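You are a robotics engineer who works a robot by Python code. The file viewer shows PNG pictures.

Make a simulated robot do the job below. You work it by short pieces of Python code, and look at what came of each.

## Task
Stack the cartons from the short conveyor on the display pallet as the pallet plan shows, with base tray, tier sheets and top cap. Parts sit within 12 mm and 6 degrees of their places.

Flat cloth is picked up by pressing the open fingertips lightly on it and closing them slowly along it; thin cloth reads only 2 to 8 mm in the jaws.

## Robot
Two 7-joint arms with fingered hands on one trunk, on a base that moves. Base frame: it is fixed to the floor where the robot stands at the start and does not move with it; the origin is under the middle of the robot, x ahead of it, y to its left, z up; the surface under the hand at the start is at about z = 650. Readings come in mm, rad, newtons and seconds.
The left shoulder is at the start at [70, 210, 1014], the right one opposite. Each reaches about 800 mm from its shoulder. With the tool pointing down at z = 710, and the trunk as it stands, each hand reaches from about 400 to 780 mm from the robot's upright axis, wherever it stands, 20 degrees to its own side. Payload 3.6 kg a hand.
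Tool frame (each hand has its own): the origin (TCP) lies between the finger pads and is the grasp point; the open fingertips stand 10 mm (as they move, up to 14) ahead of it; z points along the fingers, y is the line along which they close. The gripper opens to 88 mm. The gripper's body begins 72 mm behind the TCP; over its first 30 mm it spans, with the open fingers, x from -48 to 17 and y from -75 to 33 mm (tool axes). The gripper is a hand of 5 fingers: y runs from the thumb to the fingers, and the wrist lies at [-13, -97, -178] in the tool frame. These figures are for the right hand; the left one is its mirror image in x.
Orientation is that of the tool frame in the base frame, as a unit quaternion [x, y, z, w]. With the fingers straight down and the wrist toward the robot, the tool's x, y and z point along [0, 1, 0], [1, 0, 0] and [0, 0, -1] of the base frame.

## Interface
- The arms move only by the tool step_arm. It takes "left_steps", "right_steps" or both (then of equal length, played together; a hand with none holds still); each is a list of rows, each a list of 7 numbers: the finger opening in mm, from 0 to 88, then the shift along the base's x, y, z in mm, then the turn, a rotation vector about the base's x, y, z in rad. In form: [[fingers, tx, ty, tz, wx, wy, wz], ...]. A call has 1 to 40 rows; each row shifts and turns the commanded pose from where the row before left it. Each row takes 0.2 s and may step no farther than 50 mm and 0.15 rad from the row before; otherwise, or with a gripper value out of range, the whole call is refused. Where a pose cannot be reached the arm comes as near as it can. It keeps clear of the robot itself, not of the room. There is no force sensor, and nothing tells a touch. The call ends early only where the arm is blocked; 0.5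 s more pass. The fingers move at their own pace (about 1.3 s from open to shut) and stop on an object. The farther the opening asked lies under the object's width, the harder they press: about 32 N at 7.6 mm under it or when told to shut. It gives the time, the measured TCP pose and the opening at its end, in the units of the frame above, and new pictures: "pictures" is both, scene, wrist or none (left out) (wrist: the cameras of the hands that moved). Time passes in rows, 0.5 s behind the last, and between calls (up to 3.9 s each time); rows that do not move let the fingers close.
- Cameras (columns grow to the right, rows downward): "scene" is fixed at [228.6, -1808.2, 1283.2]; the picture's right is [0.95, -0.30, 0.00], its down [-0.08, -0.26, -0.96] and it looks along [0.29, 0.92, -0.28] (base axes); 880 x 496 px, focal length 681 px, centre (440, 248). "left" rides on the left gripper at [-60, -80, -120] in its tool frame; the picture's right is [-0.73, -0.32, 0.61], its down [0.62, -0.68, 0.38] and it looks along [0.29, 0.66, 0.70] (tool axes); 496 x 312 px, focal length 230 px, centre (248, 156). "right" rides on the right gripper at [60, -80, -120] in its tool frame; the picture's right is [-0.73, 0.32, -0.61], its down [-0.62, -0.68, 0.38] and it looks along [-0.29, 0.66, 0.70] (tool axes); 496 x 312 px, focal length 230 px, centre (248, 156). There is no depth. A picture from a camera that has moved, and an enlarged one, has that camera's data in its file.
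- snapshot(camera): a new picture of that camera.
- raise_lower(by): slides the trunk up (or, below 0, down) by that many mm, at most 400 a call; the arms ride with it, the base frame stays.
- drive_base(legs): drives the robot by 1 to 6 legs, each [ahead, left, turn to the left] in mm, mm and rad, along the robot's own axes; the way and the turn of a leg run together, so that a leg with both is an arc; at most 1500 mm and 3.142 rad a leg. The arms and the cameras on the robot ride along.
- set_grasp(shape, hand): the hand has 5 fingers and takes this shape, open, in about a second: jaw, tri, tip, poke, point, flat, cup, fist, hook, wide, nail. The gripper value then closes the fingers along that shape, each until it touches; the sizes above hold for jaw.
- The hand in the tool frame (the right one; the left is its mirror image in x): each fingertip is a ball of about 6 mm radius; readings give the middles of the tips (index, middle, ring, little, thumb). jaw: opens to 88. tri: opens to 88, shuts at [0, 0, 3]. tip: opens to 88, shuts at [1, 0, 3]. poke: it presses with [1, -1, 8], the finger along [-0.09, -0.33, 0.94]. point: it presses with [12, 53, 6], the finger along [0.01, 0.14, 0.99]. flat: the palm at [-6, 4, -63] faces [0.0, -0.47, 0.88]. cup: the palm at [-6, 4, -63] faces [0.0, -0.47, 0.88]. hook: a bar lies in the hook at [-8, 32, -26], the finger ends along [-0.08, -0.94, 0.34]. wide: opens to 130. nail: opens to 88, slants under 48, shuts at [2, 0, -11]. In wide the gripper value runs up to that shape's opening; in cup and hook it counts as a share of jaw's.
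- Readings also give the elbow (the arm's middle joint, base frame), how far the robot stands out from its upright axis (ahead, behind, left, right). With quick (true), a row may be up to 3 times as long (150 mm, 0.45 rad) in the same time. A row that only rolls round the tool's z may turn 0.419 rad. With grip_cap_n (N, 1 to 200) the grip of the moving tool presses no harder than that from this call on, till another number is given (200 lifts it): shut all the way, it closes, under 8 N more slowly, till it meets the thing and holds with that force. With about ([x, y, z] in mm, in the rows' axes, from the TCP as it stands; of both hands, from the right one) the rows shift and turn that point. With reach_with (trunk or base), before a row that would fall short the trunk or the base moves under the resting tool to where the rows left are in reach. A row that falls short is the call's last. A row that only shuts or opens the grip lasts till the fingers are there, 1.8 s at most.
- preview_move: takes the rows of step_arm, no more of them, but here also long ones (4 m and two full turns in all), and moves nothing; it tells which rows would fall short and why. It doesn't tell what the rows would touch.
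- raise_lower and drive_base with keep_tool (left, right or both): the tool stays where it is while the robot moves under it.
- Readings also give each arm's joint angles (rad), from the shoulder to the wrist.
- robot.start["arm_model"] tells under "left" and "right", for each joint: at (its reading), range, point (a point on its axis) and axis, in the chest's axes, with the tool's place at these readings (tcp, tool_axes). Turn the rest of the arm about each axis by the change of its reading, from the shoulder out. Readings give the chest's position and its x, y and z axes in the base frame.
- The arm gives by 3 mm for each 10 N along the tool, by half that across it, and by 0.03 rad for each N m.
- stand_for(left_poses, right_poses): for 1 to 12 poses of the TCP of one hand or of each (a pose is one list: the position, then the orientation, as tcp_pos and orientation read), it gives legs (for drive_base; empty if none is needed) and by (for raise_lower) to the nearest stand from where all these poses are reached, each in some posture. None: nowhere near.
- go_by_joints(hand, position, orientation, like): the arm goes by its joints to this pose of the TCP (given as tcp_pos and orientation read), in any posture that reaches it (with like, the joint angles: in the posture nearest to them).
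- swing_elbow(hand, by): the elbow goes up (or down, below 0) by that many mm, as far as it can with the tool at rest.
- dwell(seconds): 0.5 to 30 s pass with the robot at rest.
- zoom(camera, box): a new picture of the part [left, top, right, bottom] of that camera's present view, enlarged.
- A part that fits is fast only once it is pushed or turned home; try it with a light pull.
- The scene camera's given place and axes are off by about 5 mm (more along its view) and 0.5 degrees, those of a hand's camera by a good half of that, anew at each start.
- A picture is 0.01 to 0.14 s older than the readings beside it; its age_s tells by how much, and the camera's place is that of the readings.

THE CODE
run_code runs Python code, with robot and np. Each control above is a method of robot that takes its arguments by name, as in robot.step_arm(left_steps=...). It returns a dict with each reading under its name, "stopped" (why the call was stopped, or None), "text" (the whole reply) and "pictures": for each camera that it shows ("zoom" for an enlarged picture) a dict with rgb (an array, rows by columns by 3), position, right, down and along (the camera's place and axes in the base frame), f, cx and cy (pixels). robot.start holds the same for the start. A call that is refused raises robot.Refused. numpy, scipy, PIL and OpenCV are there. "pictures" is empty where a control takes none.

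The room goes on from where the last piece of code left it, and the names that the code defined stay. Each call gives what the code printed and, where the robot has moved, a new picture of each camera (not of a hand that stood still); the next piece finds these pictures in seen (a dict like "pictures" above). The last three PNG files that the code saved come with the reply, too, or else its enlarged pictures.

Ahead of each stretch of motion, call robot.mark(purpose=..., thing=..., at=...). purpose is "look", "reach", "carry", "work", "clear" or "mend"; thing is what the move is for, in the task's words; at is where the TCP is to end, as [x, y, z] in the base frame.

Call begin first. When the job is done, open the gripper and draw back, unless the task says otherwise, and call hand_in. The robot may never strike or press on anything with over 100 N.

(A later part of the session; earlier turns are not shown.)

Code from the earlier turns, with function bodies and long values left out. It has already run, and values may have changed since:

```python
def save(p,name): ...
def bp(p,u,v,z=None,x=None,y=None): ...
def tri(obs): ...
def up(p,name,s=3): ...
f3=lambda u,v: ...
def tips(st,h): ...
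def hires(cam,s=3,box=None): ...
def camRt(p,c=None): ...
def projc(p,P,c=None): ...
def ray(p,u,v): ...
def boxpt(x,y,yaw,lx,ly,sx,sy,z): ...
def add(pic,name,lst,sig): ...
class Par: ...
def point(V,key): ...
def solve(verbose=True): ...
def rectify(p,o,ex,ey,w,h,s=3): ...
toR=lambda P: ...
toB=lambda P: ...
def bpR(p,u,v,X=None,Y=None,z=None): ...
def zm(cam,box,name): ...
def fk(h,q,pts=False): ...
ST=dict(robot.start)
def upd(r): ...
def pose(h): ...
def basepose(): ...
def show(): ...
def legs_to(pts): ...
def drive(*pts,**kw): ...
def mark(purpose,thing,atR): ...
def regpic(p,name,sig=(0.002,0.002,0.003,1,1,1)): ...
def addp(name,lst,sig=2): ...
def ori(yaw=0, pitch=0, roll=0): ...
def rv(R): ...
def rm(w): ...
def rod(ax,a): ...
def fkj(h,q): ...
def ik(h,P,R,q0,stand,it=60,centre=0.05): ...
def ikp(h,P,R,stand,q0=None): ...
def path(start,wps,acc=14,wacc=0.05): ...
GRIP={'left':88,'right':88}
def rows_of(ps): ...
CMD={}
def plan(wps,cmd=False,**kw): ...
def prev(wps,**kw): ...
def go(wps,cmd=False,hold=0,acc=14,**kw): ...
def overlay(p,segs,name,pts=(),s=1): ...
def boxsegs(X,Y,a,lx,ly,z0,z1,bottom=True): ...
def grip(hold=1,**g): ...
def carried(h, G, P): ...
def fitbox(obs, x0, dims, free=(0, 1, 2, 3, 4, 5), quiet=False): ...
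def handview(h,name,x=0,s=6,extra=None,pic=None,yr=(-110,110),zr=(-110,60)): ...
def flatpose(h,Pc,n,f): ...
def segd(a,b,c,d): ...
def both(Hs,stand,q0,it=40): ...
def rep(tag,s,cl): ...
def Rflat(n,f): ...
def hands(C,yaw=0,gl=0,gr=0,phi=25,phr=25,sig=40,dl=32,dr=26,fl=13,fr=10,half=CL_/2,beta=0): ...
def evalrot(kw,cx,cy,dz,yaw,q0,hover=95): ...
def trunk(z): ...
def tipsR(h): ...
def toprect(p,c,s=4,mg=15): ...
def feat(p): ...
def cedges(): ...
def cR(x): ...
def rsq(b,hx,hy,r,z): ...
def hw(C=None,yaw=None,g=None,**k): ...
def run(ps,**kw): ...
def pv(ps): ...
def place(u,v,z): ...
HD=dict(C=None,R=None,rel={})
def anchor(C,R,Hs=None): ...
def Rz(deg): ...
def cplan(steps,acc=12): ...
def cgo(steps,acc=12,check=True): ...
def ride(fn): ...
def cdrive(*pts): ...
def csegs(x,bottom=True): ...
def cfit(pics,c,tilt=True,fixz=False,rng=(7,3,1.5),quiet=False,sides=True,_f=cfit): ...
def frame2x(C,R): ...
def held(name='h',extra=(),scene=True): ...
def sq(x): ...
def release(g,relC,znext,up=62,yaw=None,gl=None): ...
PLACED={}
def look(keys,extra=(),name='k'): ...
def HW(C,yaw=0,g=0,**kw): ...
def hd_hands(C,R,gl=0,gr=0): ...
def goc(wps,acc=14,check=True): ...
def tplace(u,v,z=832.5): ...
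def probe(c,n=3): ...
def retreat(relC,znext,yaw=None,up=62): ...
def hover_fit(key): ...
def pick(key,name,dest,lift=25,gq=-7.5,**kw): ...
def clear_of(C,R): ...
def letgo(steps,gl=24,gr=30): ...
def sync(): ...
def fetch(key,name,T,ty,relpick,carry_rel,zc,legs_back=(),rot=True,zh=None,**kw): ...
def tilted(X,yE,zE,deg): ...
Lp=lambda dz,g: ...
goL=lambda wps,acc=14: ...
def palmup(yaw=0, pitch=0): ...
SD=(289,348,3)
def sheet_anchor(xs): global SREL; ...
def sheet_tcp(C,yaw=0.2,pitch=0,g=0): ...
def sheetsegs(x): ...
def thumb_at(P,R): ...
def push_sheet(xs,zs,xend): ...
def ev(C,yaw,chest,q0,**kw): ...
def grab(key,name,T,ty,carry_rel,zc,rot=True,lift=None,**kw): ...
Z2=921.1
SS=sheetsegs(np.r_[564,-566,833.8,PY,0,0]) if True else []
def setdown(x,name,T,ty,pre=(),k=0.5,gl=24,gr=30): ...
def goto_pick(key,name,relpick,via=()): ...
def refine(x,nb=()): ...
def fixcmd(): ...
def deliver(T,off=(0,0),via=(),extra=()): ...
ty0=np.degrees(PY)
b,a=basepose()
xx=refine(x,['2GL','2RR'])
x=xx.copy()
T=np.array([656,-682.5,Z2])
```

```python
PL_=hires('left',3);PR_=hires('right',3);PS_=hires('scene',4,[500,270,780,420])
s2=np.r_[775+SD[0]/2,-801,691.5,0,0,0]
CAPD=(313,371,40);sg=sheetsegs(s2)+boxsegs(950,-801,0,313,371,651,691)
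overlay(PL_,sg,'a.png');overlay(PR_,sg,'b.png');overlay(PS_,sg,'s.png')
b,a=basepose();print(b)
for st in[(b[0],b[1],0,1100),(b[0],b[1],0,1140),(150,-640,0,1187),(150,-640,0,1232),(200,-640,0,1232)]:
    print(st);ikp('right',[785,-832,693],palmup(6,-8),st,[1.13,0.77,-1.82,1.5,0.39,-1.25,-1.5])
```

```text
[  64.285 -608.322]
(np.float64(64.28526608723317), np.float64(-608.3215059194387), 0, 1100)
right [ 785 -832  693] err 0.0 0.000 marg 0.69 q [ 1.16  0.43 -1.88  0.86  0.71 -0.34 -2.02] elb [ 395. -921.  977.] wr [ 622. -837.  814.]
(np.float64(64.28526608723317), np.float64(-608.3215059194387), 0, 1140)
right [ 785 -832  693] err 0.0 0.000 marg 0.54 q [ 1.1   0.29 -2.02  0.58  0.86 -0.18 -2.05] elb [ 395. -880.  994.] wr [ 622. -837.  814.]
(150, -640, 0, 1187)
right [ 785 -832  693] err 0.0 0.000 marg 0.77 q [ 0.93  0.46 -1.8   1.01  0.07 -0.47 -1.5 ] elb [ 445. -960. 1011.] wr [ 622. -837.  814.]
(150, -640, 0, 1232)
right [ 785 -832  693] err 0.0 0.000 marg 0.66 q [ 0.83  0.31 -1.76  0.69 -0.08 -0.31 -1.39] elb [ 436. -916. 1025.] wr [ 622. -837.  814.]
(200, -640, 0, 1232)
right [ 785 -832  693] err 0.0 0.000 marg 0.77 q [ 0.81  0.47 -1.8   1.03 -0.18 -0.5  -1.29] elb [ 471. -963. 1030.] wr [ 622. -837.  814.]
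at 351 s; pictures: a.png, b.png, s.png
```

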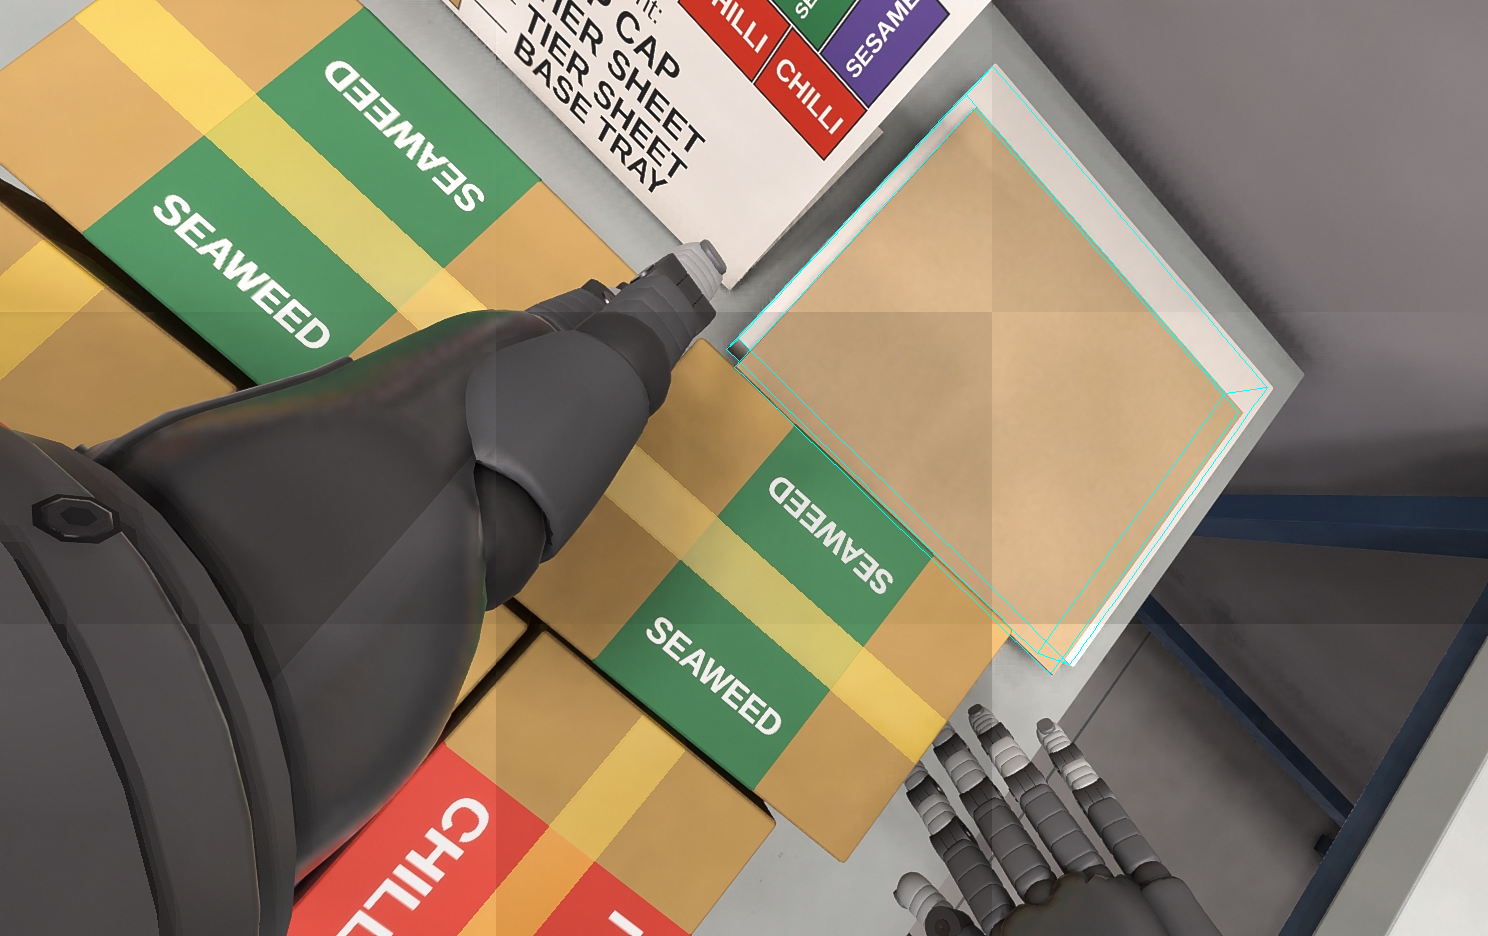

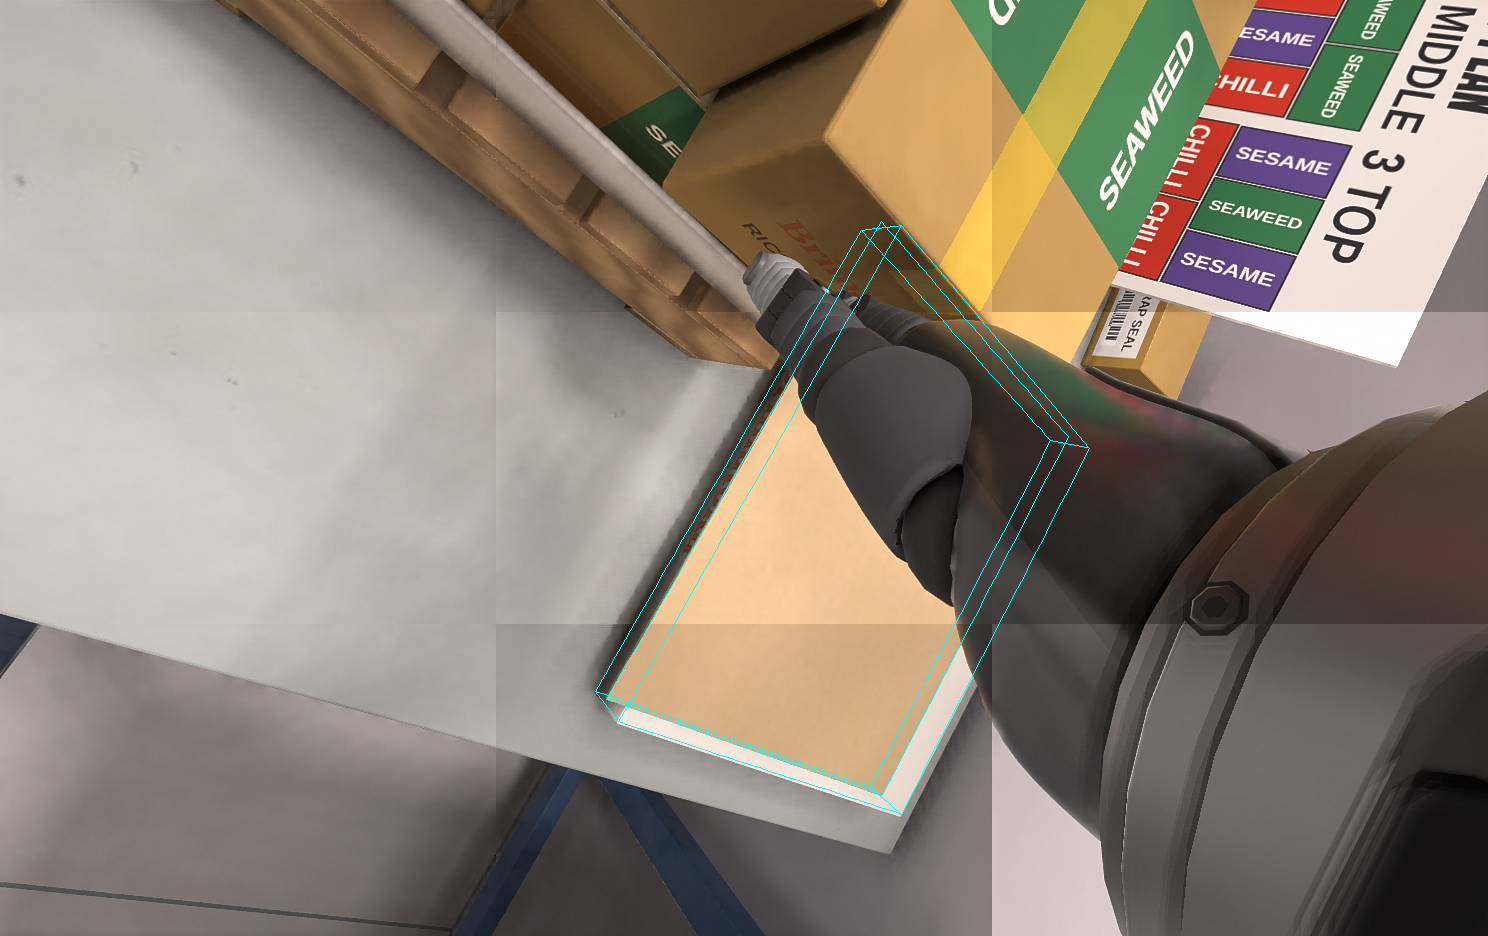

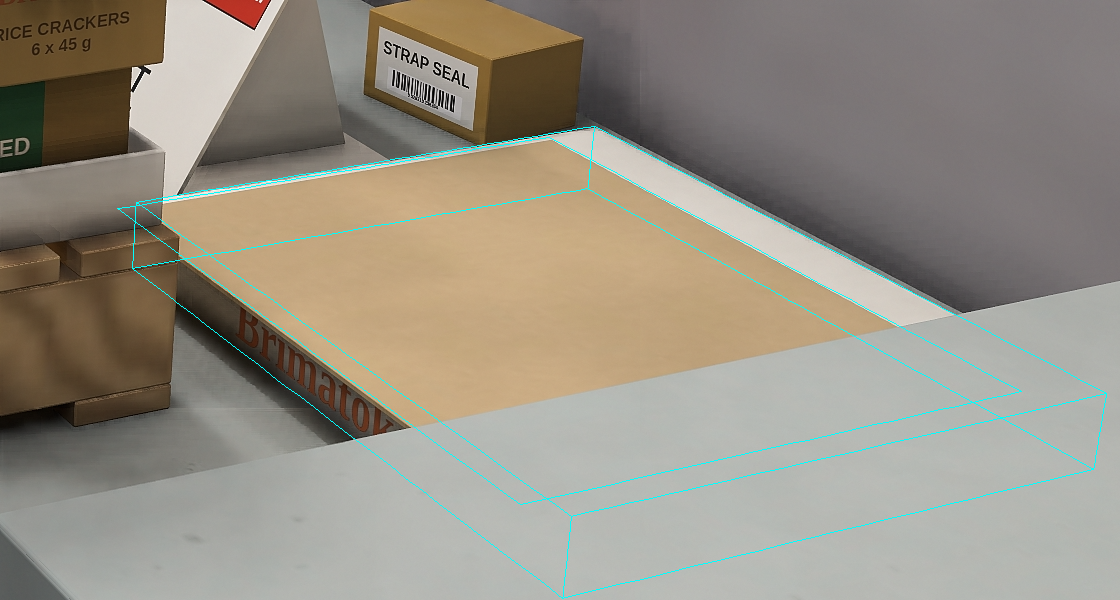

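```python
print('SREL',SREL[0].round(1),np.degrees(rv(SREL[1]@palmup(0,0).T)).round(1))
sync();p,R=CMD['right'];pl,Rl=CMD['left'];b,a=basepose()
LP=HW([b[0]+540,b[1]+215,1010],0,14)['left']
end=p+[1.5,40,0]
mark('work','SEAWEED carton',end)
goc([dict(right=(p+[0,8,0],R,0),v=14,r=2),dict(right=(end,R,0),left=(pl+[0,12,10],Rl,0),v=8,r=0)])
mark('clear','SEAWEED carton',end+[-10,-45,5])
goc([dict(right=(end+[-15,-55,5],R,0),left=LP,v=40)])
PLACED['2GR']=np.array([653,-657,Z2,0.005]);look(['2GL','2GR','2RR'],SS);
```

```text
SREL [-132.9  -30.7    2.7] [-8.2 -5.1 10. ]
  rows 6 l off [0.7 1.3 0.2] [-0.    -0.002  0.001] q[ 1.3  0.5 -1.4  1.7  1.  -1.2  2.7] r off [0.2 1.  0.2] [ 0.     0.002 -0.001] q[ 1.6  0.7 -2.   1.5  1.4 -0.9 -0.5]
  took 1.9 s
  rows 10 l off [0.  0.4 0.9] [ 0.002 -0.001  0.004] q[ 1.1  1.3 -1.2  1.9  1.4 -1.   2.1] r off [-0.1  2.5  0.9] [ 0.     0.002 -0.001] q[ 1.6  0.8 -2.   1.6  1.4 -0.9 -0.6]
  took 3.2 s
2GL cfit [ 650.8 -480.2  921.1] yaw -0.41 tilt [ 0. -0.] n [50, 63] med 0.53
    u,v [84.8 87.4]
2GR cfit [ 652.8 -656.   921.9] yaw 0.91 tilt [ 0. -0.] n [42, 23, 51] med 0.63
    u,v [ 86.2 -88.4]
2RR cfit [ 506.3 -682.6  921.4] yaw -89.59 tilt [0. 0.] n [82] med 0.21
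    u,v [ -60.4 -114.5]
at 356 s; pictures: scene, right, left, ks.png, k.png
```

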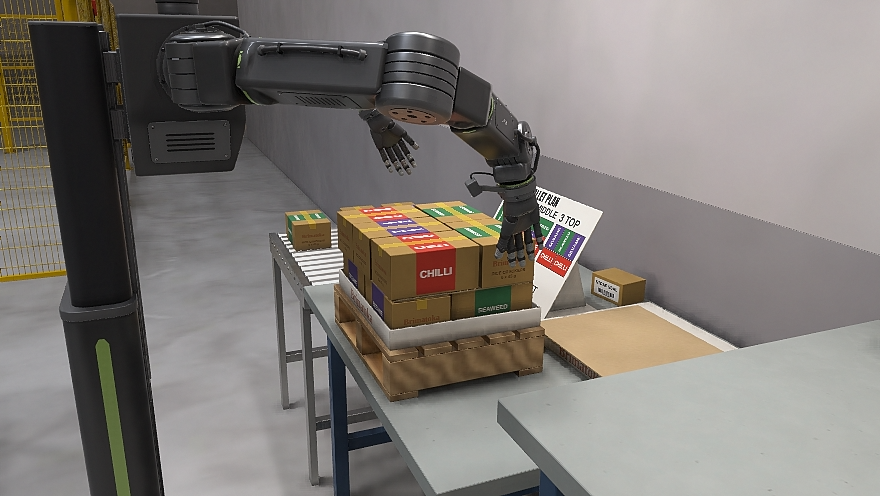

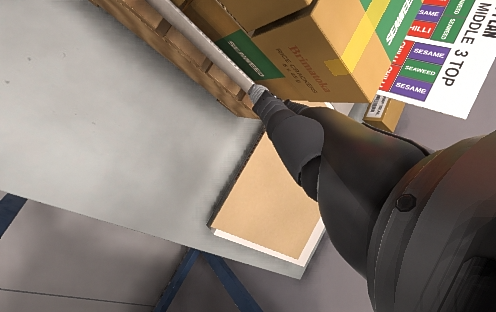

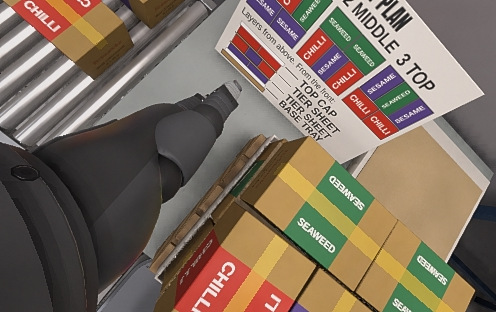

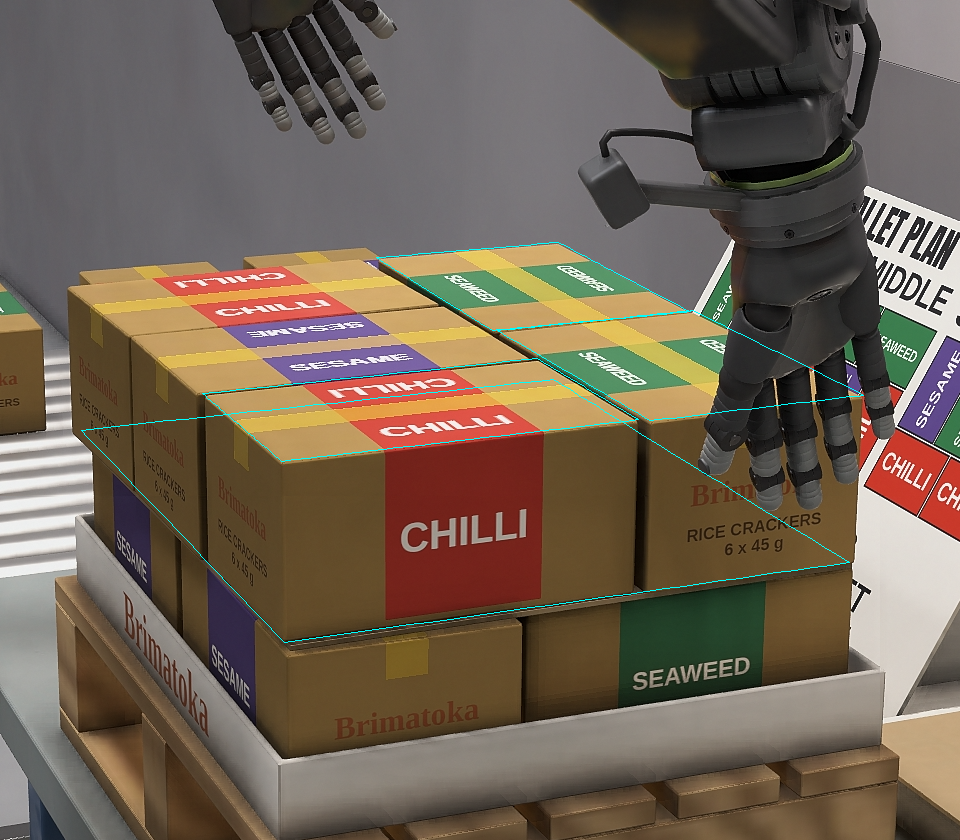

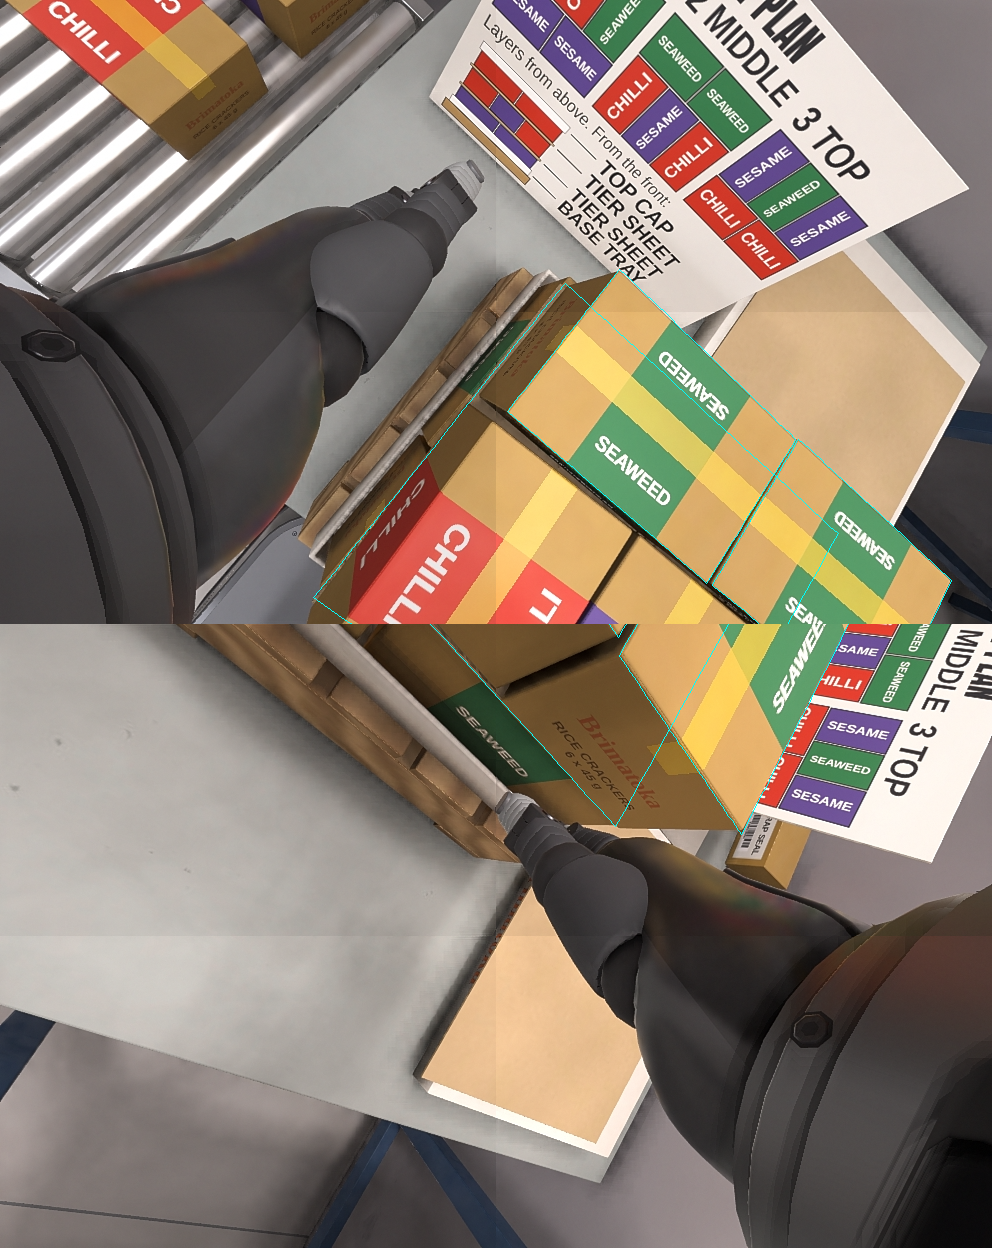

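```python
mark('reach','tier sheet',[785,-832,693])
upd(robot.set_grasp(shape='jaw',hand='right'));GRIP['right']=88;HD['C']=None
drive((170,-640,0));show();sync()
W=[dict(right=([690,-862,790],palmup(9,-28),30),r=60),dict(right=([730,-838,700],palmup(6,-10),18),v=32)]
for w in W: w['kg']=1.5
t=prev(W)
if t.startswith('every'): go(W)
show();print(ST['right_fingertips'])
```

```text
t 359.4 base [ 168.1 -638.5] 0.006 chest z 1237.6 stopped None
  left [ 698.6 -382.5 1028.9] y [ 0.438  0.597 -0.672] z [ 0.239 -0.798 -0.554] open 0.0 elb [ 350. -149. 1193.] q [ 1.12  1.25 -1.19  1.92  1.36 -1.01  2.07]
  right [ 726.3 -912.2  925.5] y [ 0.269  0.818 -0.508] z [ 0.154 -0.557 -0.816] open 80.8 elb [  466. -1061.  1236.] q [ 1.61  0.84 -1.99  1.61  1.38 -0.95 -0.57]
20 rows: every row is in reach
right fingertips at the last pose, as now bent (base frame): [[794.0, -777.0, 652.0], [792.0, -763.0, 651.0], [787.0, -750.0, 651.0], [768.0, -739.0, 656.0], [810.0, -769.0, 751.0]]
  right rows 20 at [ 727.  -839.1  701.7] off [-3.  -1.1  1.7] [ 0.002  0.002 -0.002] open 17.4
t 364.4 base [ 168.1 -638.5] 0.006 chest z 1239.7 stopped None
  left [ 698.3 -382.8 1029.6] y [ 0.438  0.597 -0.672] z [ 0.239 -0.798 -0.554] open 0.0 elb [ 347. -146. 1196.] q [ 1.11  1.25 -1.19  1.92  1.36 -1.    2.07]
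  right [ 727.  -839.1  701.7] y [-0.174 -0.016 -0.985] z [ 0.979  0.101 -0.175] open 17.4 elb [ 445. -987. 1049.] q [ 0.87  0.55 -1.92  1.21 -0.16 -0.59 -1.21]
[[4.3, 15.1, 4.6], [-9.0, 15.2, 4.0], [-22.9, 16.1, -0.1], [-35.8, 17.5, -10.1], [-0.1, -15.0, 2.2]]
at 364 s; pictures: scene, right, left
```

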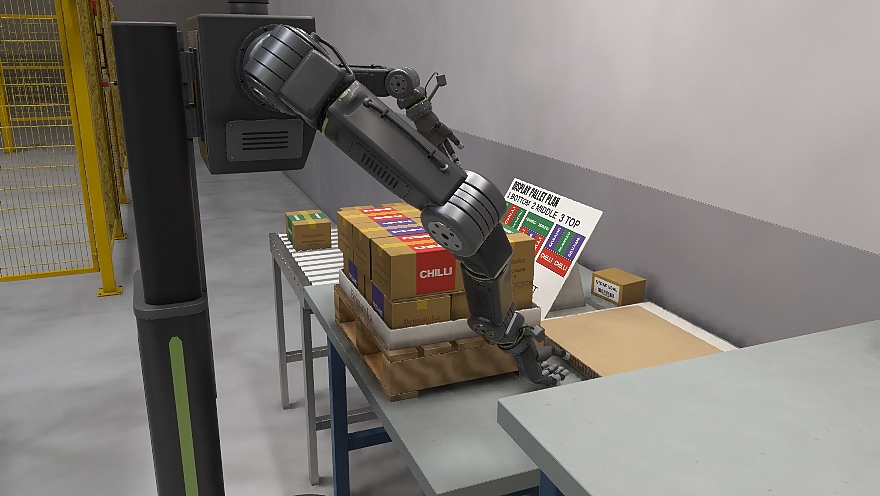

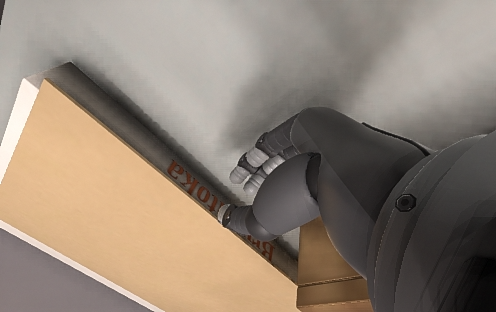

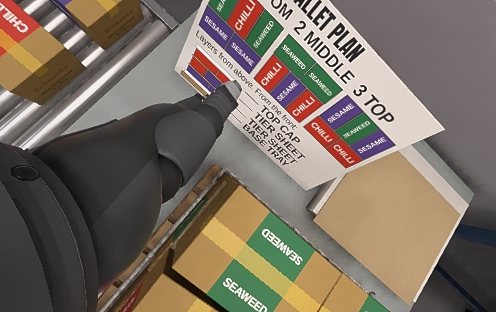

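```python
PR_=hires('right',3);PS_=hires('scene',6,[480,320,626,402])
overlay(PR_,sg,'b.png');overlay(PS_,sg,'s.png')
```

```text
at 364 s; pictures: b.png, s.png
```

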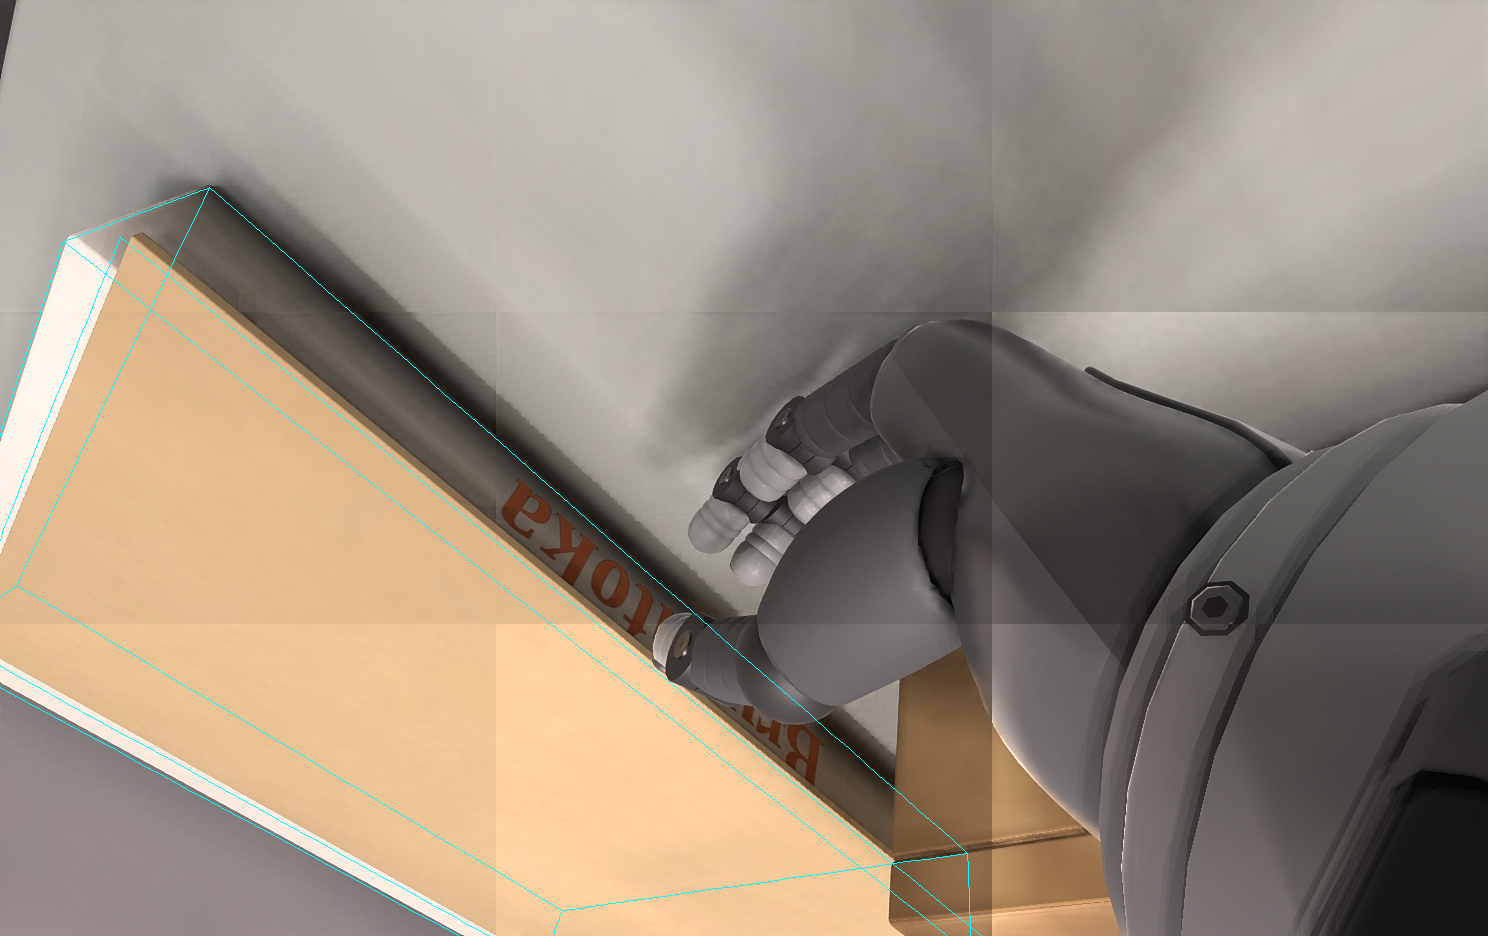

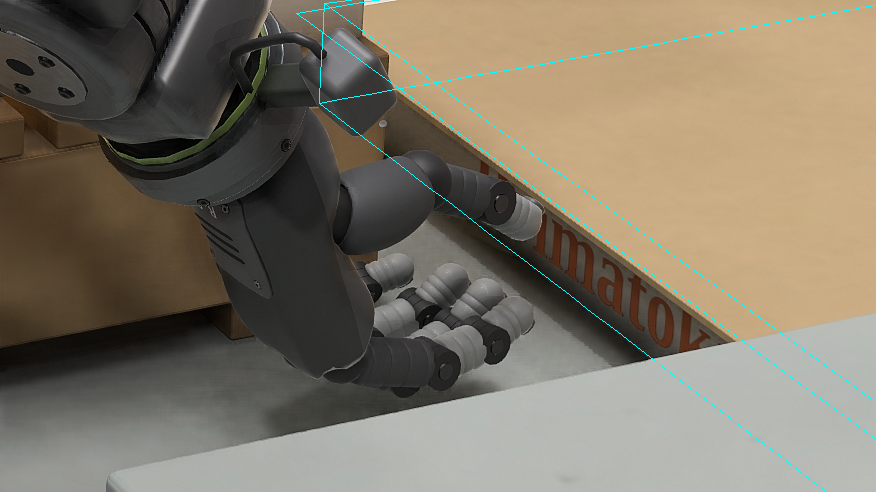

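```python
im=PR_['rgb'].astype(float);g=im[...,0]
for u in(200,300,400,480,600,760,850):
    v0=int(238+(u-132)*0.826);col=g[v0-25:v0+25,u];d=np.diff(col);i=np.argsort(-d)[:5]
    print(u,v0,[(int(v0-25+k+1),int(d[k])) for k in sorted(i)])
for z in(693,694.5): print(z,[bpR(PR_,u,v,z=z).round(1) for u,v in[(132,238),(400,459),(650,665),(850,834)]])
print('capbot',bpR(PR_,210,187,z=651).round(1),'captop',bpR(PR_,67,237,z=691).round(1),bpR(PR_,67,237,X=793.5).round(1))
print(bpR(PS_,735,343,z=694).round(1),bpR(PS_,735,343,X=773).round(1),bpR(PS_,420,110,X=773).round(1))
print(tipsR('right').round(1))
```

```text
200 294 [(281, 27), (291, 35), (292, 14), (293, 35), (294, 13)]
300 376 [(362, 19), (363, 46), (373, 42), (374, 15), (375, 27)]
400 459 [(445, 25), (446, 30), (455, 45), (456, 15), (457, 21)]
480 525 [(511, 31), (512, 29), (520, 23), (521, 27), (522, 47)]
600 624 [(610, 24), (611, 26), (619, 59), (620, 35), (624, 25)]
760 756 [(733, 19), (743, 27), (749, 10), (750, 89), (751, 31)]
850 831 [(817, 21), (818, 6), (824, 52), (825, 68), (826, 11)]
693 [array([ 774.8, -974.1,  693. ]), array([ 775.5, -906. ,  693. ]), array([ 776.4, -818. ,  693. ]), array([ 779.2, -717.6,  693. ])]
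694.5 [array([ 772.8, -973.2,  694.5]), array([ 773.5, -906. ,  694.5]), array([ 774.4, -819.2,  694.5]), array([ 777.2, -720.1,  694.5])]
capbot [ 793.2 -986.6  651. ] captop [ 791.5 -986.3  691. ] [ 793.5 -987.3  689.6]
[ 772.8 -897.4  694. ] [ 773.  -897.2  693.8] [ 773.  -714.9  694. ]
[[ 729.3 -843.2  686. ]
 [ 727.3 -830.   686.1]
 [ 721.7 -816.6  685.9]
 [ 710.4 -804.8  686.3]
 [ 731.8 -838.6  716.1]]
at 364 s; pictures: none, as the robot has not moved
```

```python
G=np.array([785,-832,693.2])
go([dict(right=([762,-834,694.5],palmup(6,-13),14),v=20,r=8),dict(right=(G,palmup(6,-13),14),v=9)])
print(tipsR('right').round(1))
grip(right=0,grip_cap_n=200)
print(tipsR('right').round(1))
mark('carry','tier sheet',[405,-599,924])
p,R=pose('right');sync()
go([dict(right=(p+[-2,0,14],palmup(6,-9),0),v=10,r=6),dict(right=(p+[-8,0,75],rm([np.radians(-6),0,0])@palmup(6,5),0),v=20)])
print(ST['right_fingertips'])
PR_=hires('right',2);PL_=hires('left',2);PS_=hires('scene',4,[500,250,780,400])
p,R=pose('right');Rs=R@SREL[1].T;s2=np.r_[p-Rs@SREL[0],0,0,0]
from scipy.spatial.transform import Rotation as Rot
sg2=[(s2[:3]+Rs@a,s2[:3]+Rs@b) for a,b in boxsegs(0,0,0,*SD[:2],0,3,False)]
overlay(PR_,sg2,'b.png');overlay(PL_,sg2,'a.png');overlay(PS_,sg2,'s.png')
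```

```text
right rows 6 at [ 785.8 -833.2  690.8] off [ 0.8 -1.2 -2.4] [-0.003  0.002  0.003] open 12.9
[[ 787.2 -837.2  676.9]
 [ 785.1 -824.4  677.2]
 [ 780.6 -810.   677.4]
 [ 768.2 -798.7  678.4]
 [ 791.8 -832.3  704.6]]
  right open 0.1 [[4.5, 3.8, 4.7], [-7.9, 5.1, 3.4], [-22.7, 4.8, 1.9], [-36.3, 1.3, -9.5], [-0.6, -5.2, 2.5]] [ 785.9 -833.1  690.9]
[[ 790.  -837.2  686.2]
 [ 787.2 -825.1  685.1]
 [ 784.2 -810.5  685.7]
 [ 772.5 -798.1  691.5]
 [ 789.4 -832.1  695.4]]
  right rows 8 at [ 777.3 -830.6  766.6] off [-0.6  2.6  0.7] [ 0.002 -0.     0.001] open 0.1
[[4.8, 4.9, 4.6], [-7.1, 3.0, 1.6], [-22.7, -0.3, -1.0], [-35.7, -0.5, -10.4], [3.6, -3.9, 1.7]]
at 371 s; pictures: scene, right, b.png, a.png, s.png
```

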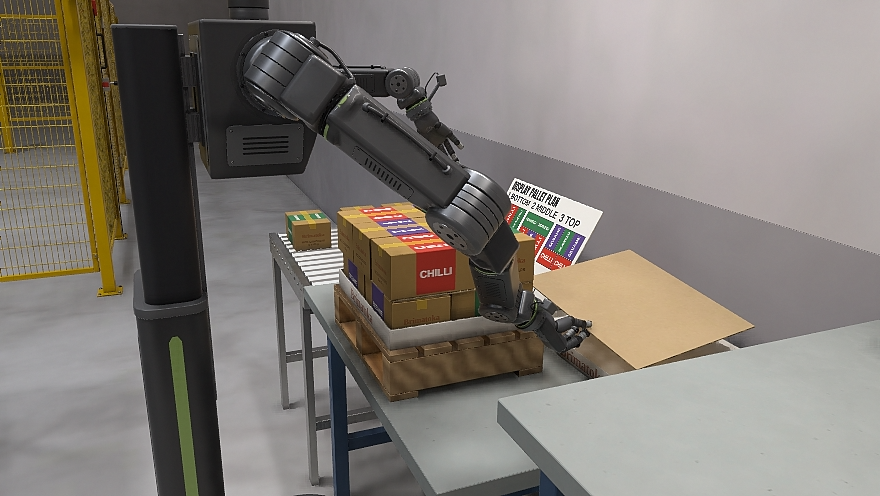

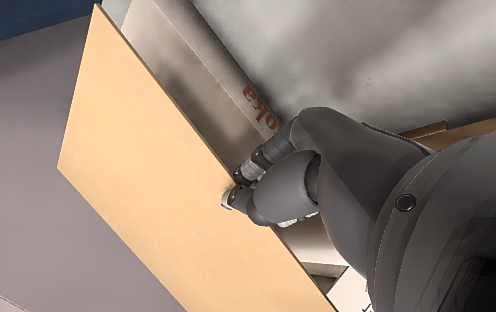

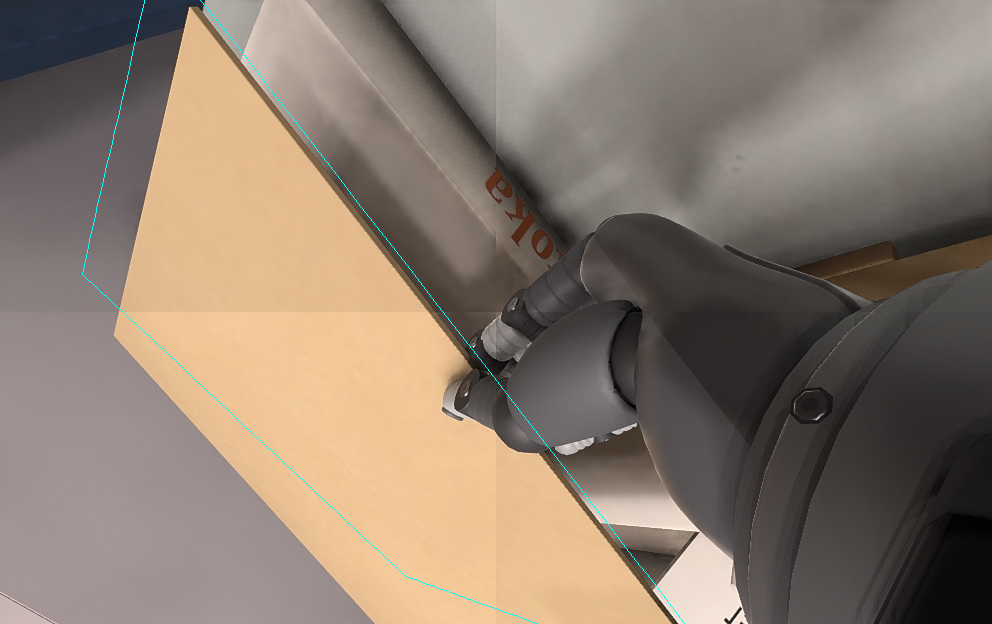

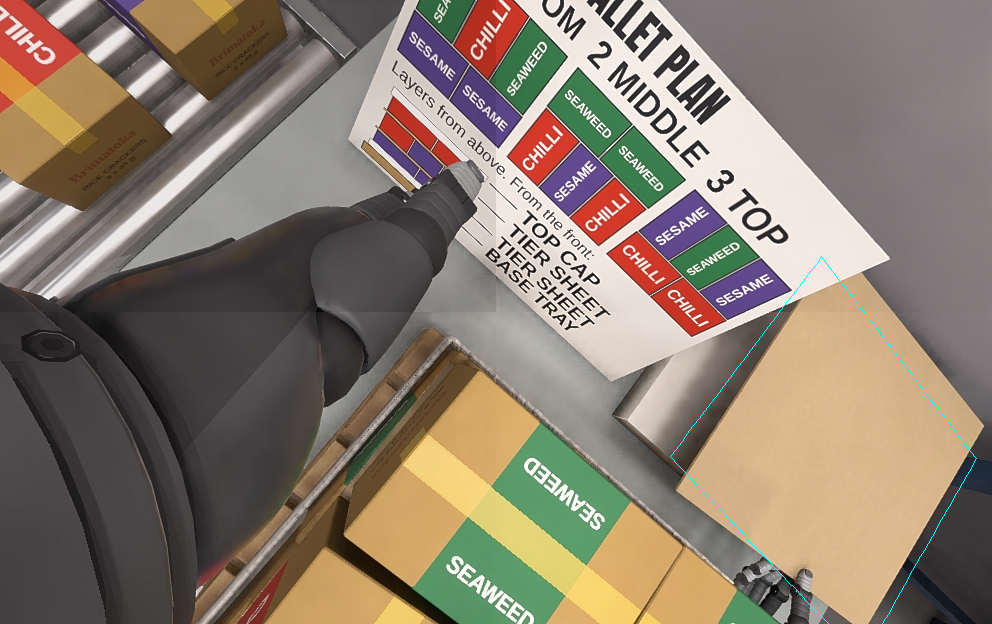

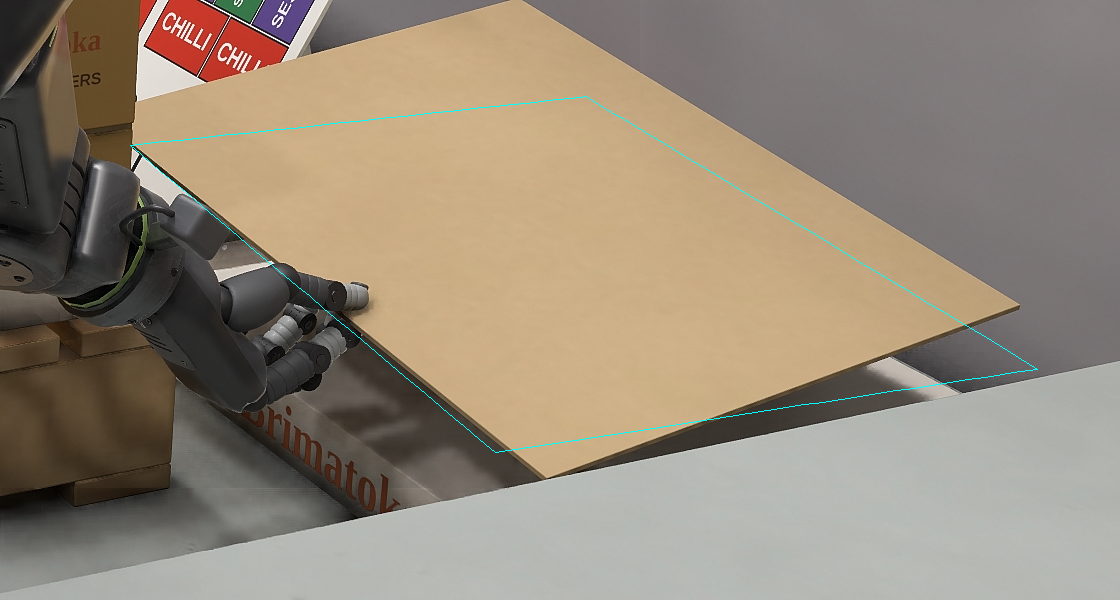

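```python
obs=[(PS_,-1,-1,1,545,477),(PS_,1,-1,1,1019,305),(PS_,1,1,1,517,-1),(PR_,-1,-1,1,190,8),(PR_,1,-1,1,114,333),(PL_,-1,1,1,677,490),(PL_,1,-1,1,983,427)]
xs=fitbox(obs,[915,-800,780,0,0.1,-0.1],SD);print(np.degrees(xs[3:]))
sheet_anchor(xs);print('SREL',SREL[0].round(1),np.degrees(rv(SREL[1]@palmup(0,0).T)).round(1))
print(((tipsR('right')-xs[:3])@cR(xs)).round(1))
```

```text
fit [ 911.842 -792.573  782.891    0.079    0.168   -0.079] res mm [ 0.4 -0.1  0.1 -0.4  2.1 -0.3 -0.3 -0.6 -3.1  2.5 -1.   0.5 -3.5 -0.3]
[ 4.523  9.632 -4.503]
SREL [-137.9  -28.5    0.9] [-14.9   0.9   2.4]
[[-133.1  -34.2   -2.7]
 [-136.6  -22.4   -3.9]
 [-139.9   -6.6   -4.7]
 [-149.8    5.7   -7.6]
 [-136.   -30.9    5.5]]
at 371 s; pictures: none, as the robot has not moved
```

```python
PR0=PR_
W=[dict(right=sheet_tcp([914,-798,850],pitch=0.5),v=25,r=30),dict(right=sheet_tcp([905,-795,985],pitch=0.5),v=32,r=35),dict(right=sheet_tcp([782,-780,992],pitch=0.5),v=32)]
sync();t=prev(W)
if t.startswith('every'): go(W,acc=10)
print(ST['right_fingertips'])
def sheetview():
    global PR_,PL_,PS_
    PR_=hires('right',2);PL_=hires('left',2);PS_=hires('scene',4,[330,120,680,300])
    p,R=pose('right');Rs=R@SREL[1].T;C=p-Rs@SREL[0];print('sheet by hand',C.round(1),np.degrees(rv(Rs)).round(1))
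    sg2=[(C+Rs@a,C+Rs@b) for a,b in boxsegs(0,0,0,*SD[:2],0,3,False)]
    overlay(PR_,sg2,'b.png');overlay(PL_,sg2,'a.png');overlay(PS_,sg2,'s.png')
sheetview()
```

```text
14 rows: every row is in reach
right fingertips at the last pose, as now bent (base frame): [[719.0, -755.0, 989.0], [716.0, -743.0, 988.0], [711.0, -727.0, 986.0], [700.0, -717.0, 983.0], [717.0, -751.0, 997.0]]
  right rows 14 at [ 647.4 -811.2  993. ] off [ 3.1 -2.3  1.3] [0.003 0.014 0.001] open 0.1
[[5.9, 5.0, 3.6], [-9.1, 3.2, 1.9], [-21.5, 0.8, -0.3], [-35.7, -0.5, -10.4], [0.9, -5.3, 2.4]]
sheet by hand [ 785.1 -782.1  991.6] [0.2 0.3 0.3]
at 374 s; pictures: scene, right, b.png, a.png, s.png
```

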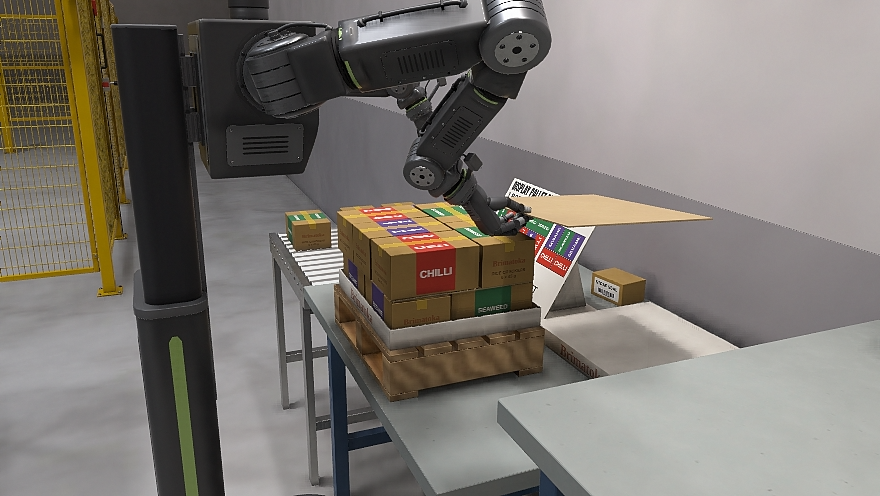

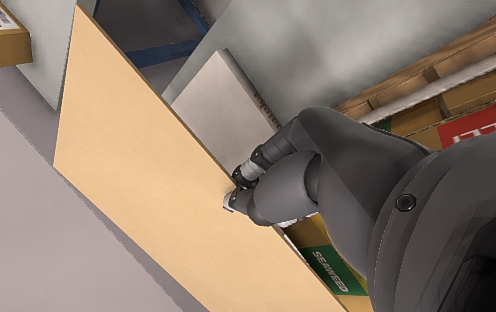

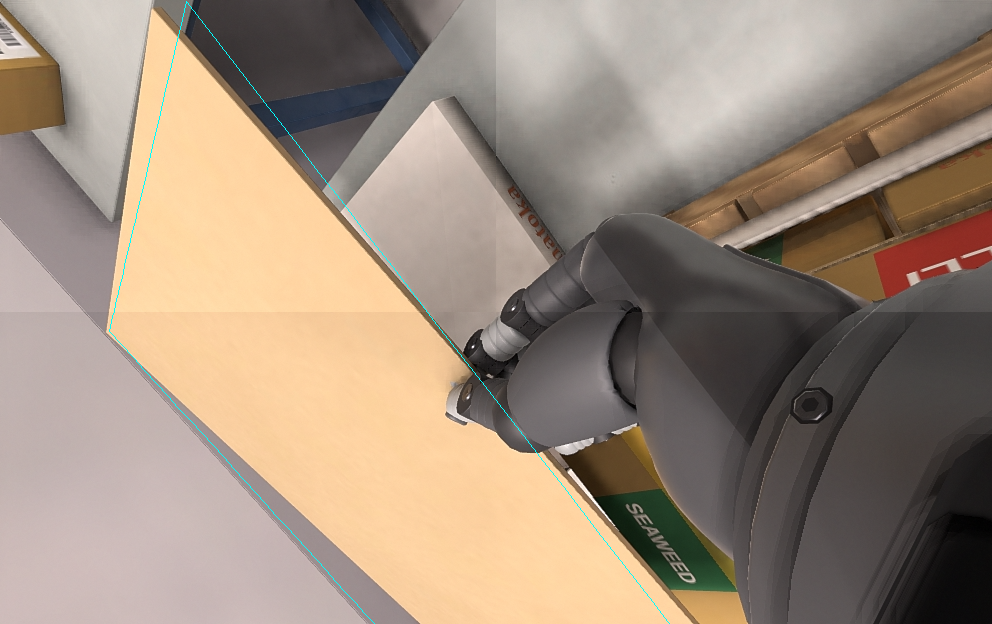

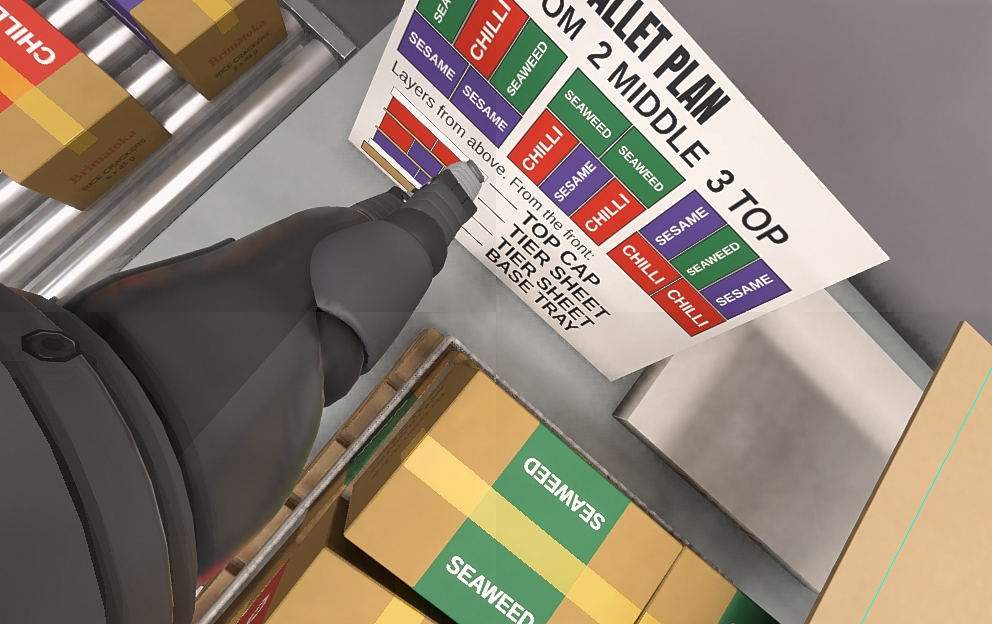

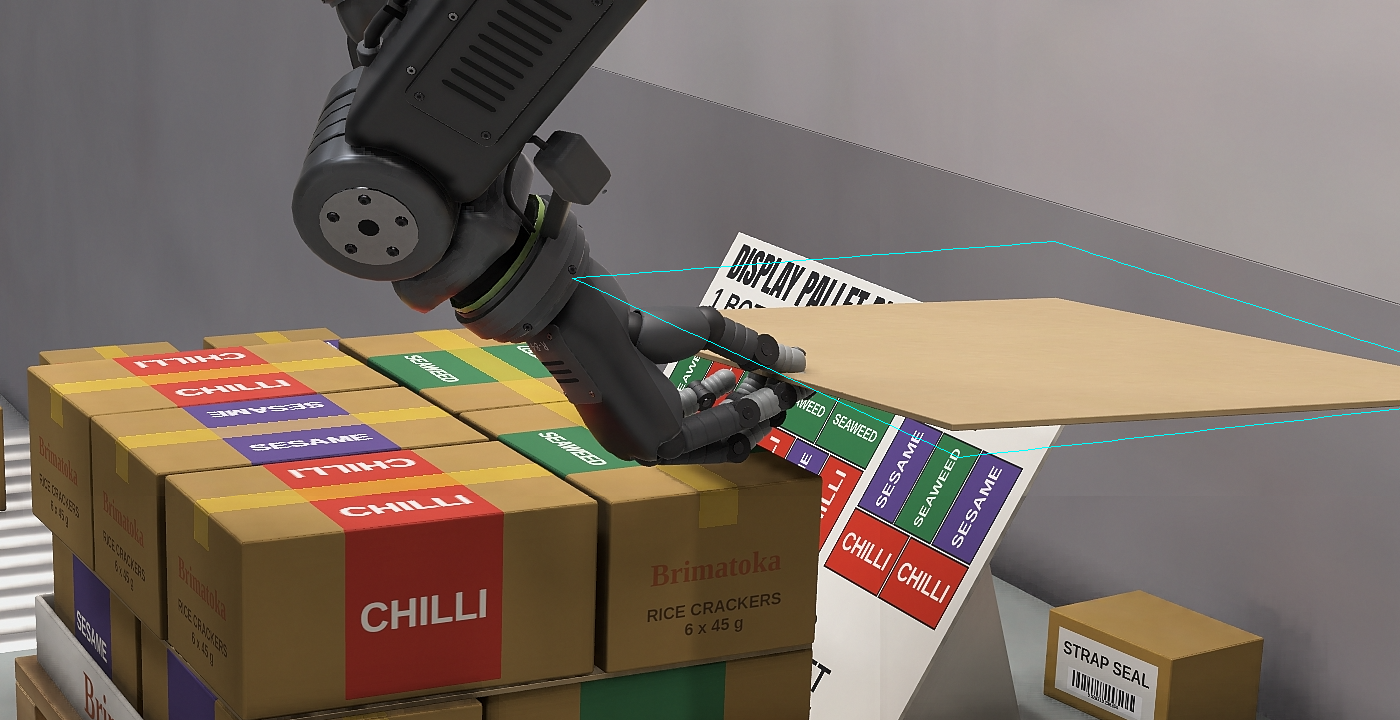

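```python
obs=[(PS_,-1,-1,1,950,427),(PS_,1,1,1,1058,298),(PR_,-1,-1,1,152,8),(PR_,1,-1,1,108,330),(PL_,1,1,1,962,321)]
xs=fitbox(obs,[785,-780,990,0,0,0],SD);print(np.degrees(xs[3:]))
sheet_anchor(xs);print('SREL',SREL[0].round(1),np.degrees(rv(SREL[1]@palmup(0,0).T)).round(1))
print(((tipsR('right')-xs[:3])@cR(xs)).round(1))
print([ (xs[:3]+cR(xs)@[sx*144.5,sy*174,0]).round(0) for sx in(-1,1) for sy in(-1,1)]);show()
```

```text
fit [ 785.479 -781.788  983.186   -0.013   -0.082    0.047] res mm [ 0.8 -0.9  0.4 -1.3  0.8  0.6 -0.3 -0.5 -0.7  1.1]
[-0.758 -4.692  2.716]
SREL [-138.   -31.7    0.8] [-10.1  -1.7   3.1]
[[-133.9  -38.2   -3. ]
 [-136.4  -23.2   -3.9]
 [-139.4  -10.7   -3.8]
 [-150.2    2.9   -5.2]
 [-135.7  -31.5    6.3]]
[array([ 639., -953., 1004.]), array([ 643., -606.,  976.]), array([ 928., -957.,  991.]), array([ 932., -611.,  962.])]
t 374.2 base [ 168.1 -638.5] 0.006 chest z 1232.0 stopped None
  left [ 698.4 -382.7 1029.5] y [ 0.438  0.597 -0.672] z [ 0.239 -0.798 -0.554] open 0.0 elb [ 348. -146. 1191.] q [ 1.12  1.25 -1.18  1.93  1.37 -1.02  2.07]
  right [ 647.4 -811.2  993. ] y [-0.014 -0.255 -0.967] z [ 0.999  0.044 -0.026] open 0.1 elb [ 511. -980. 1300.] q [ 1.9   0.5  -2.56  2.37  0.34 -1.42 -1.02]
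at 374 s; pictures: none, as the robot has not moved
```

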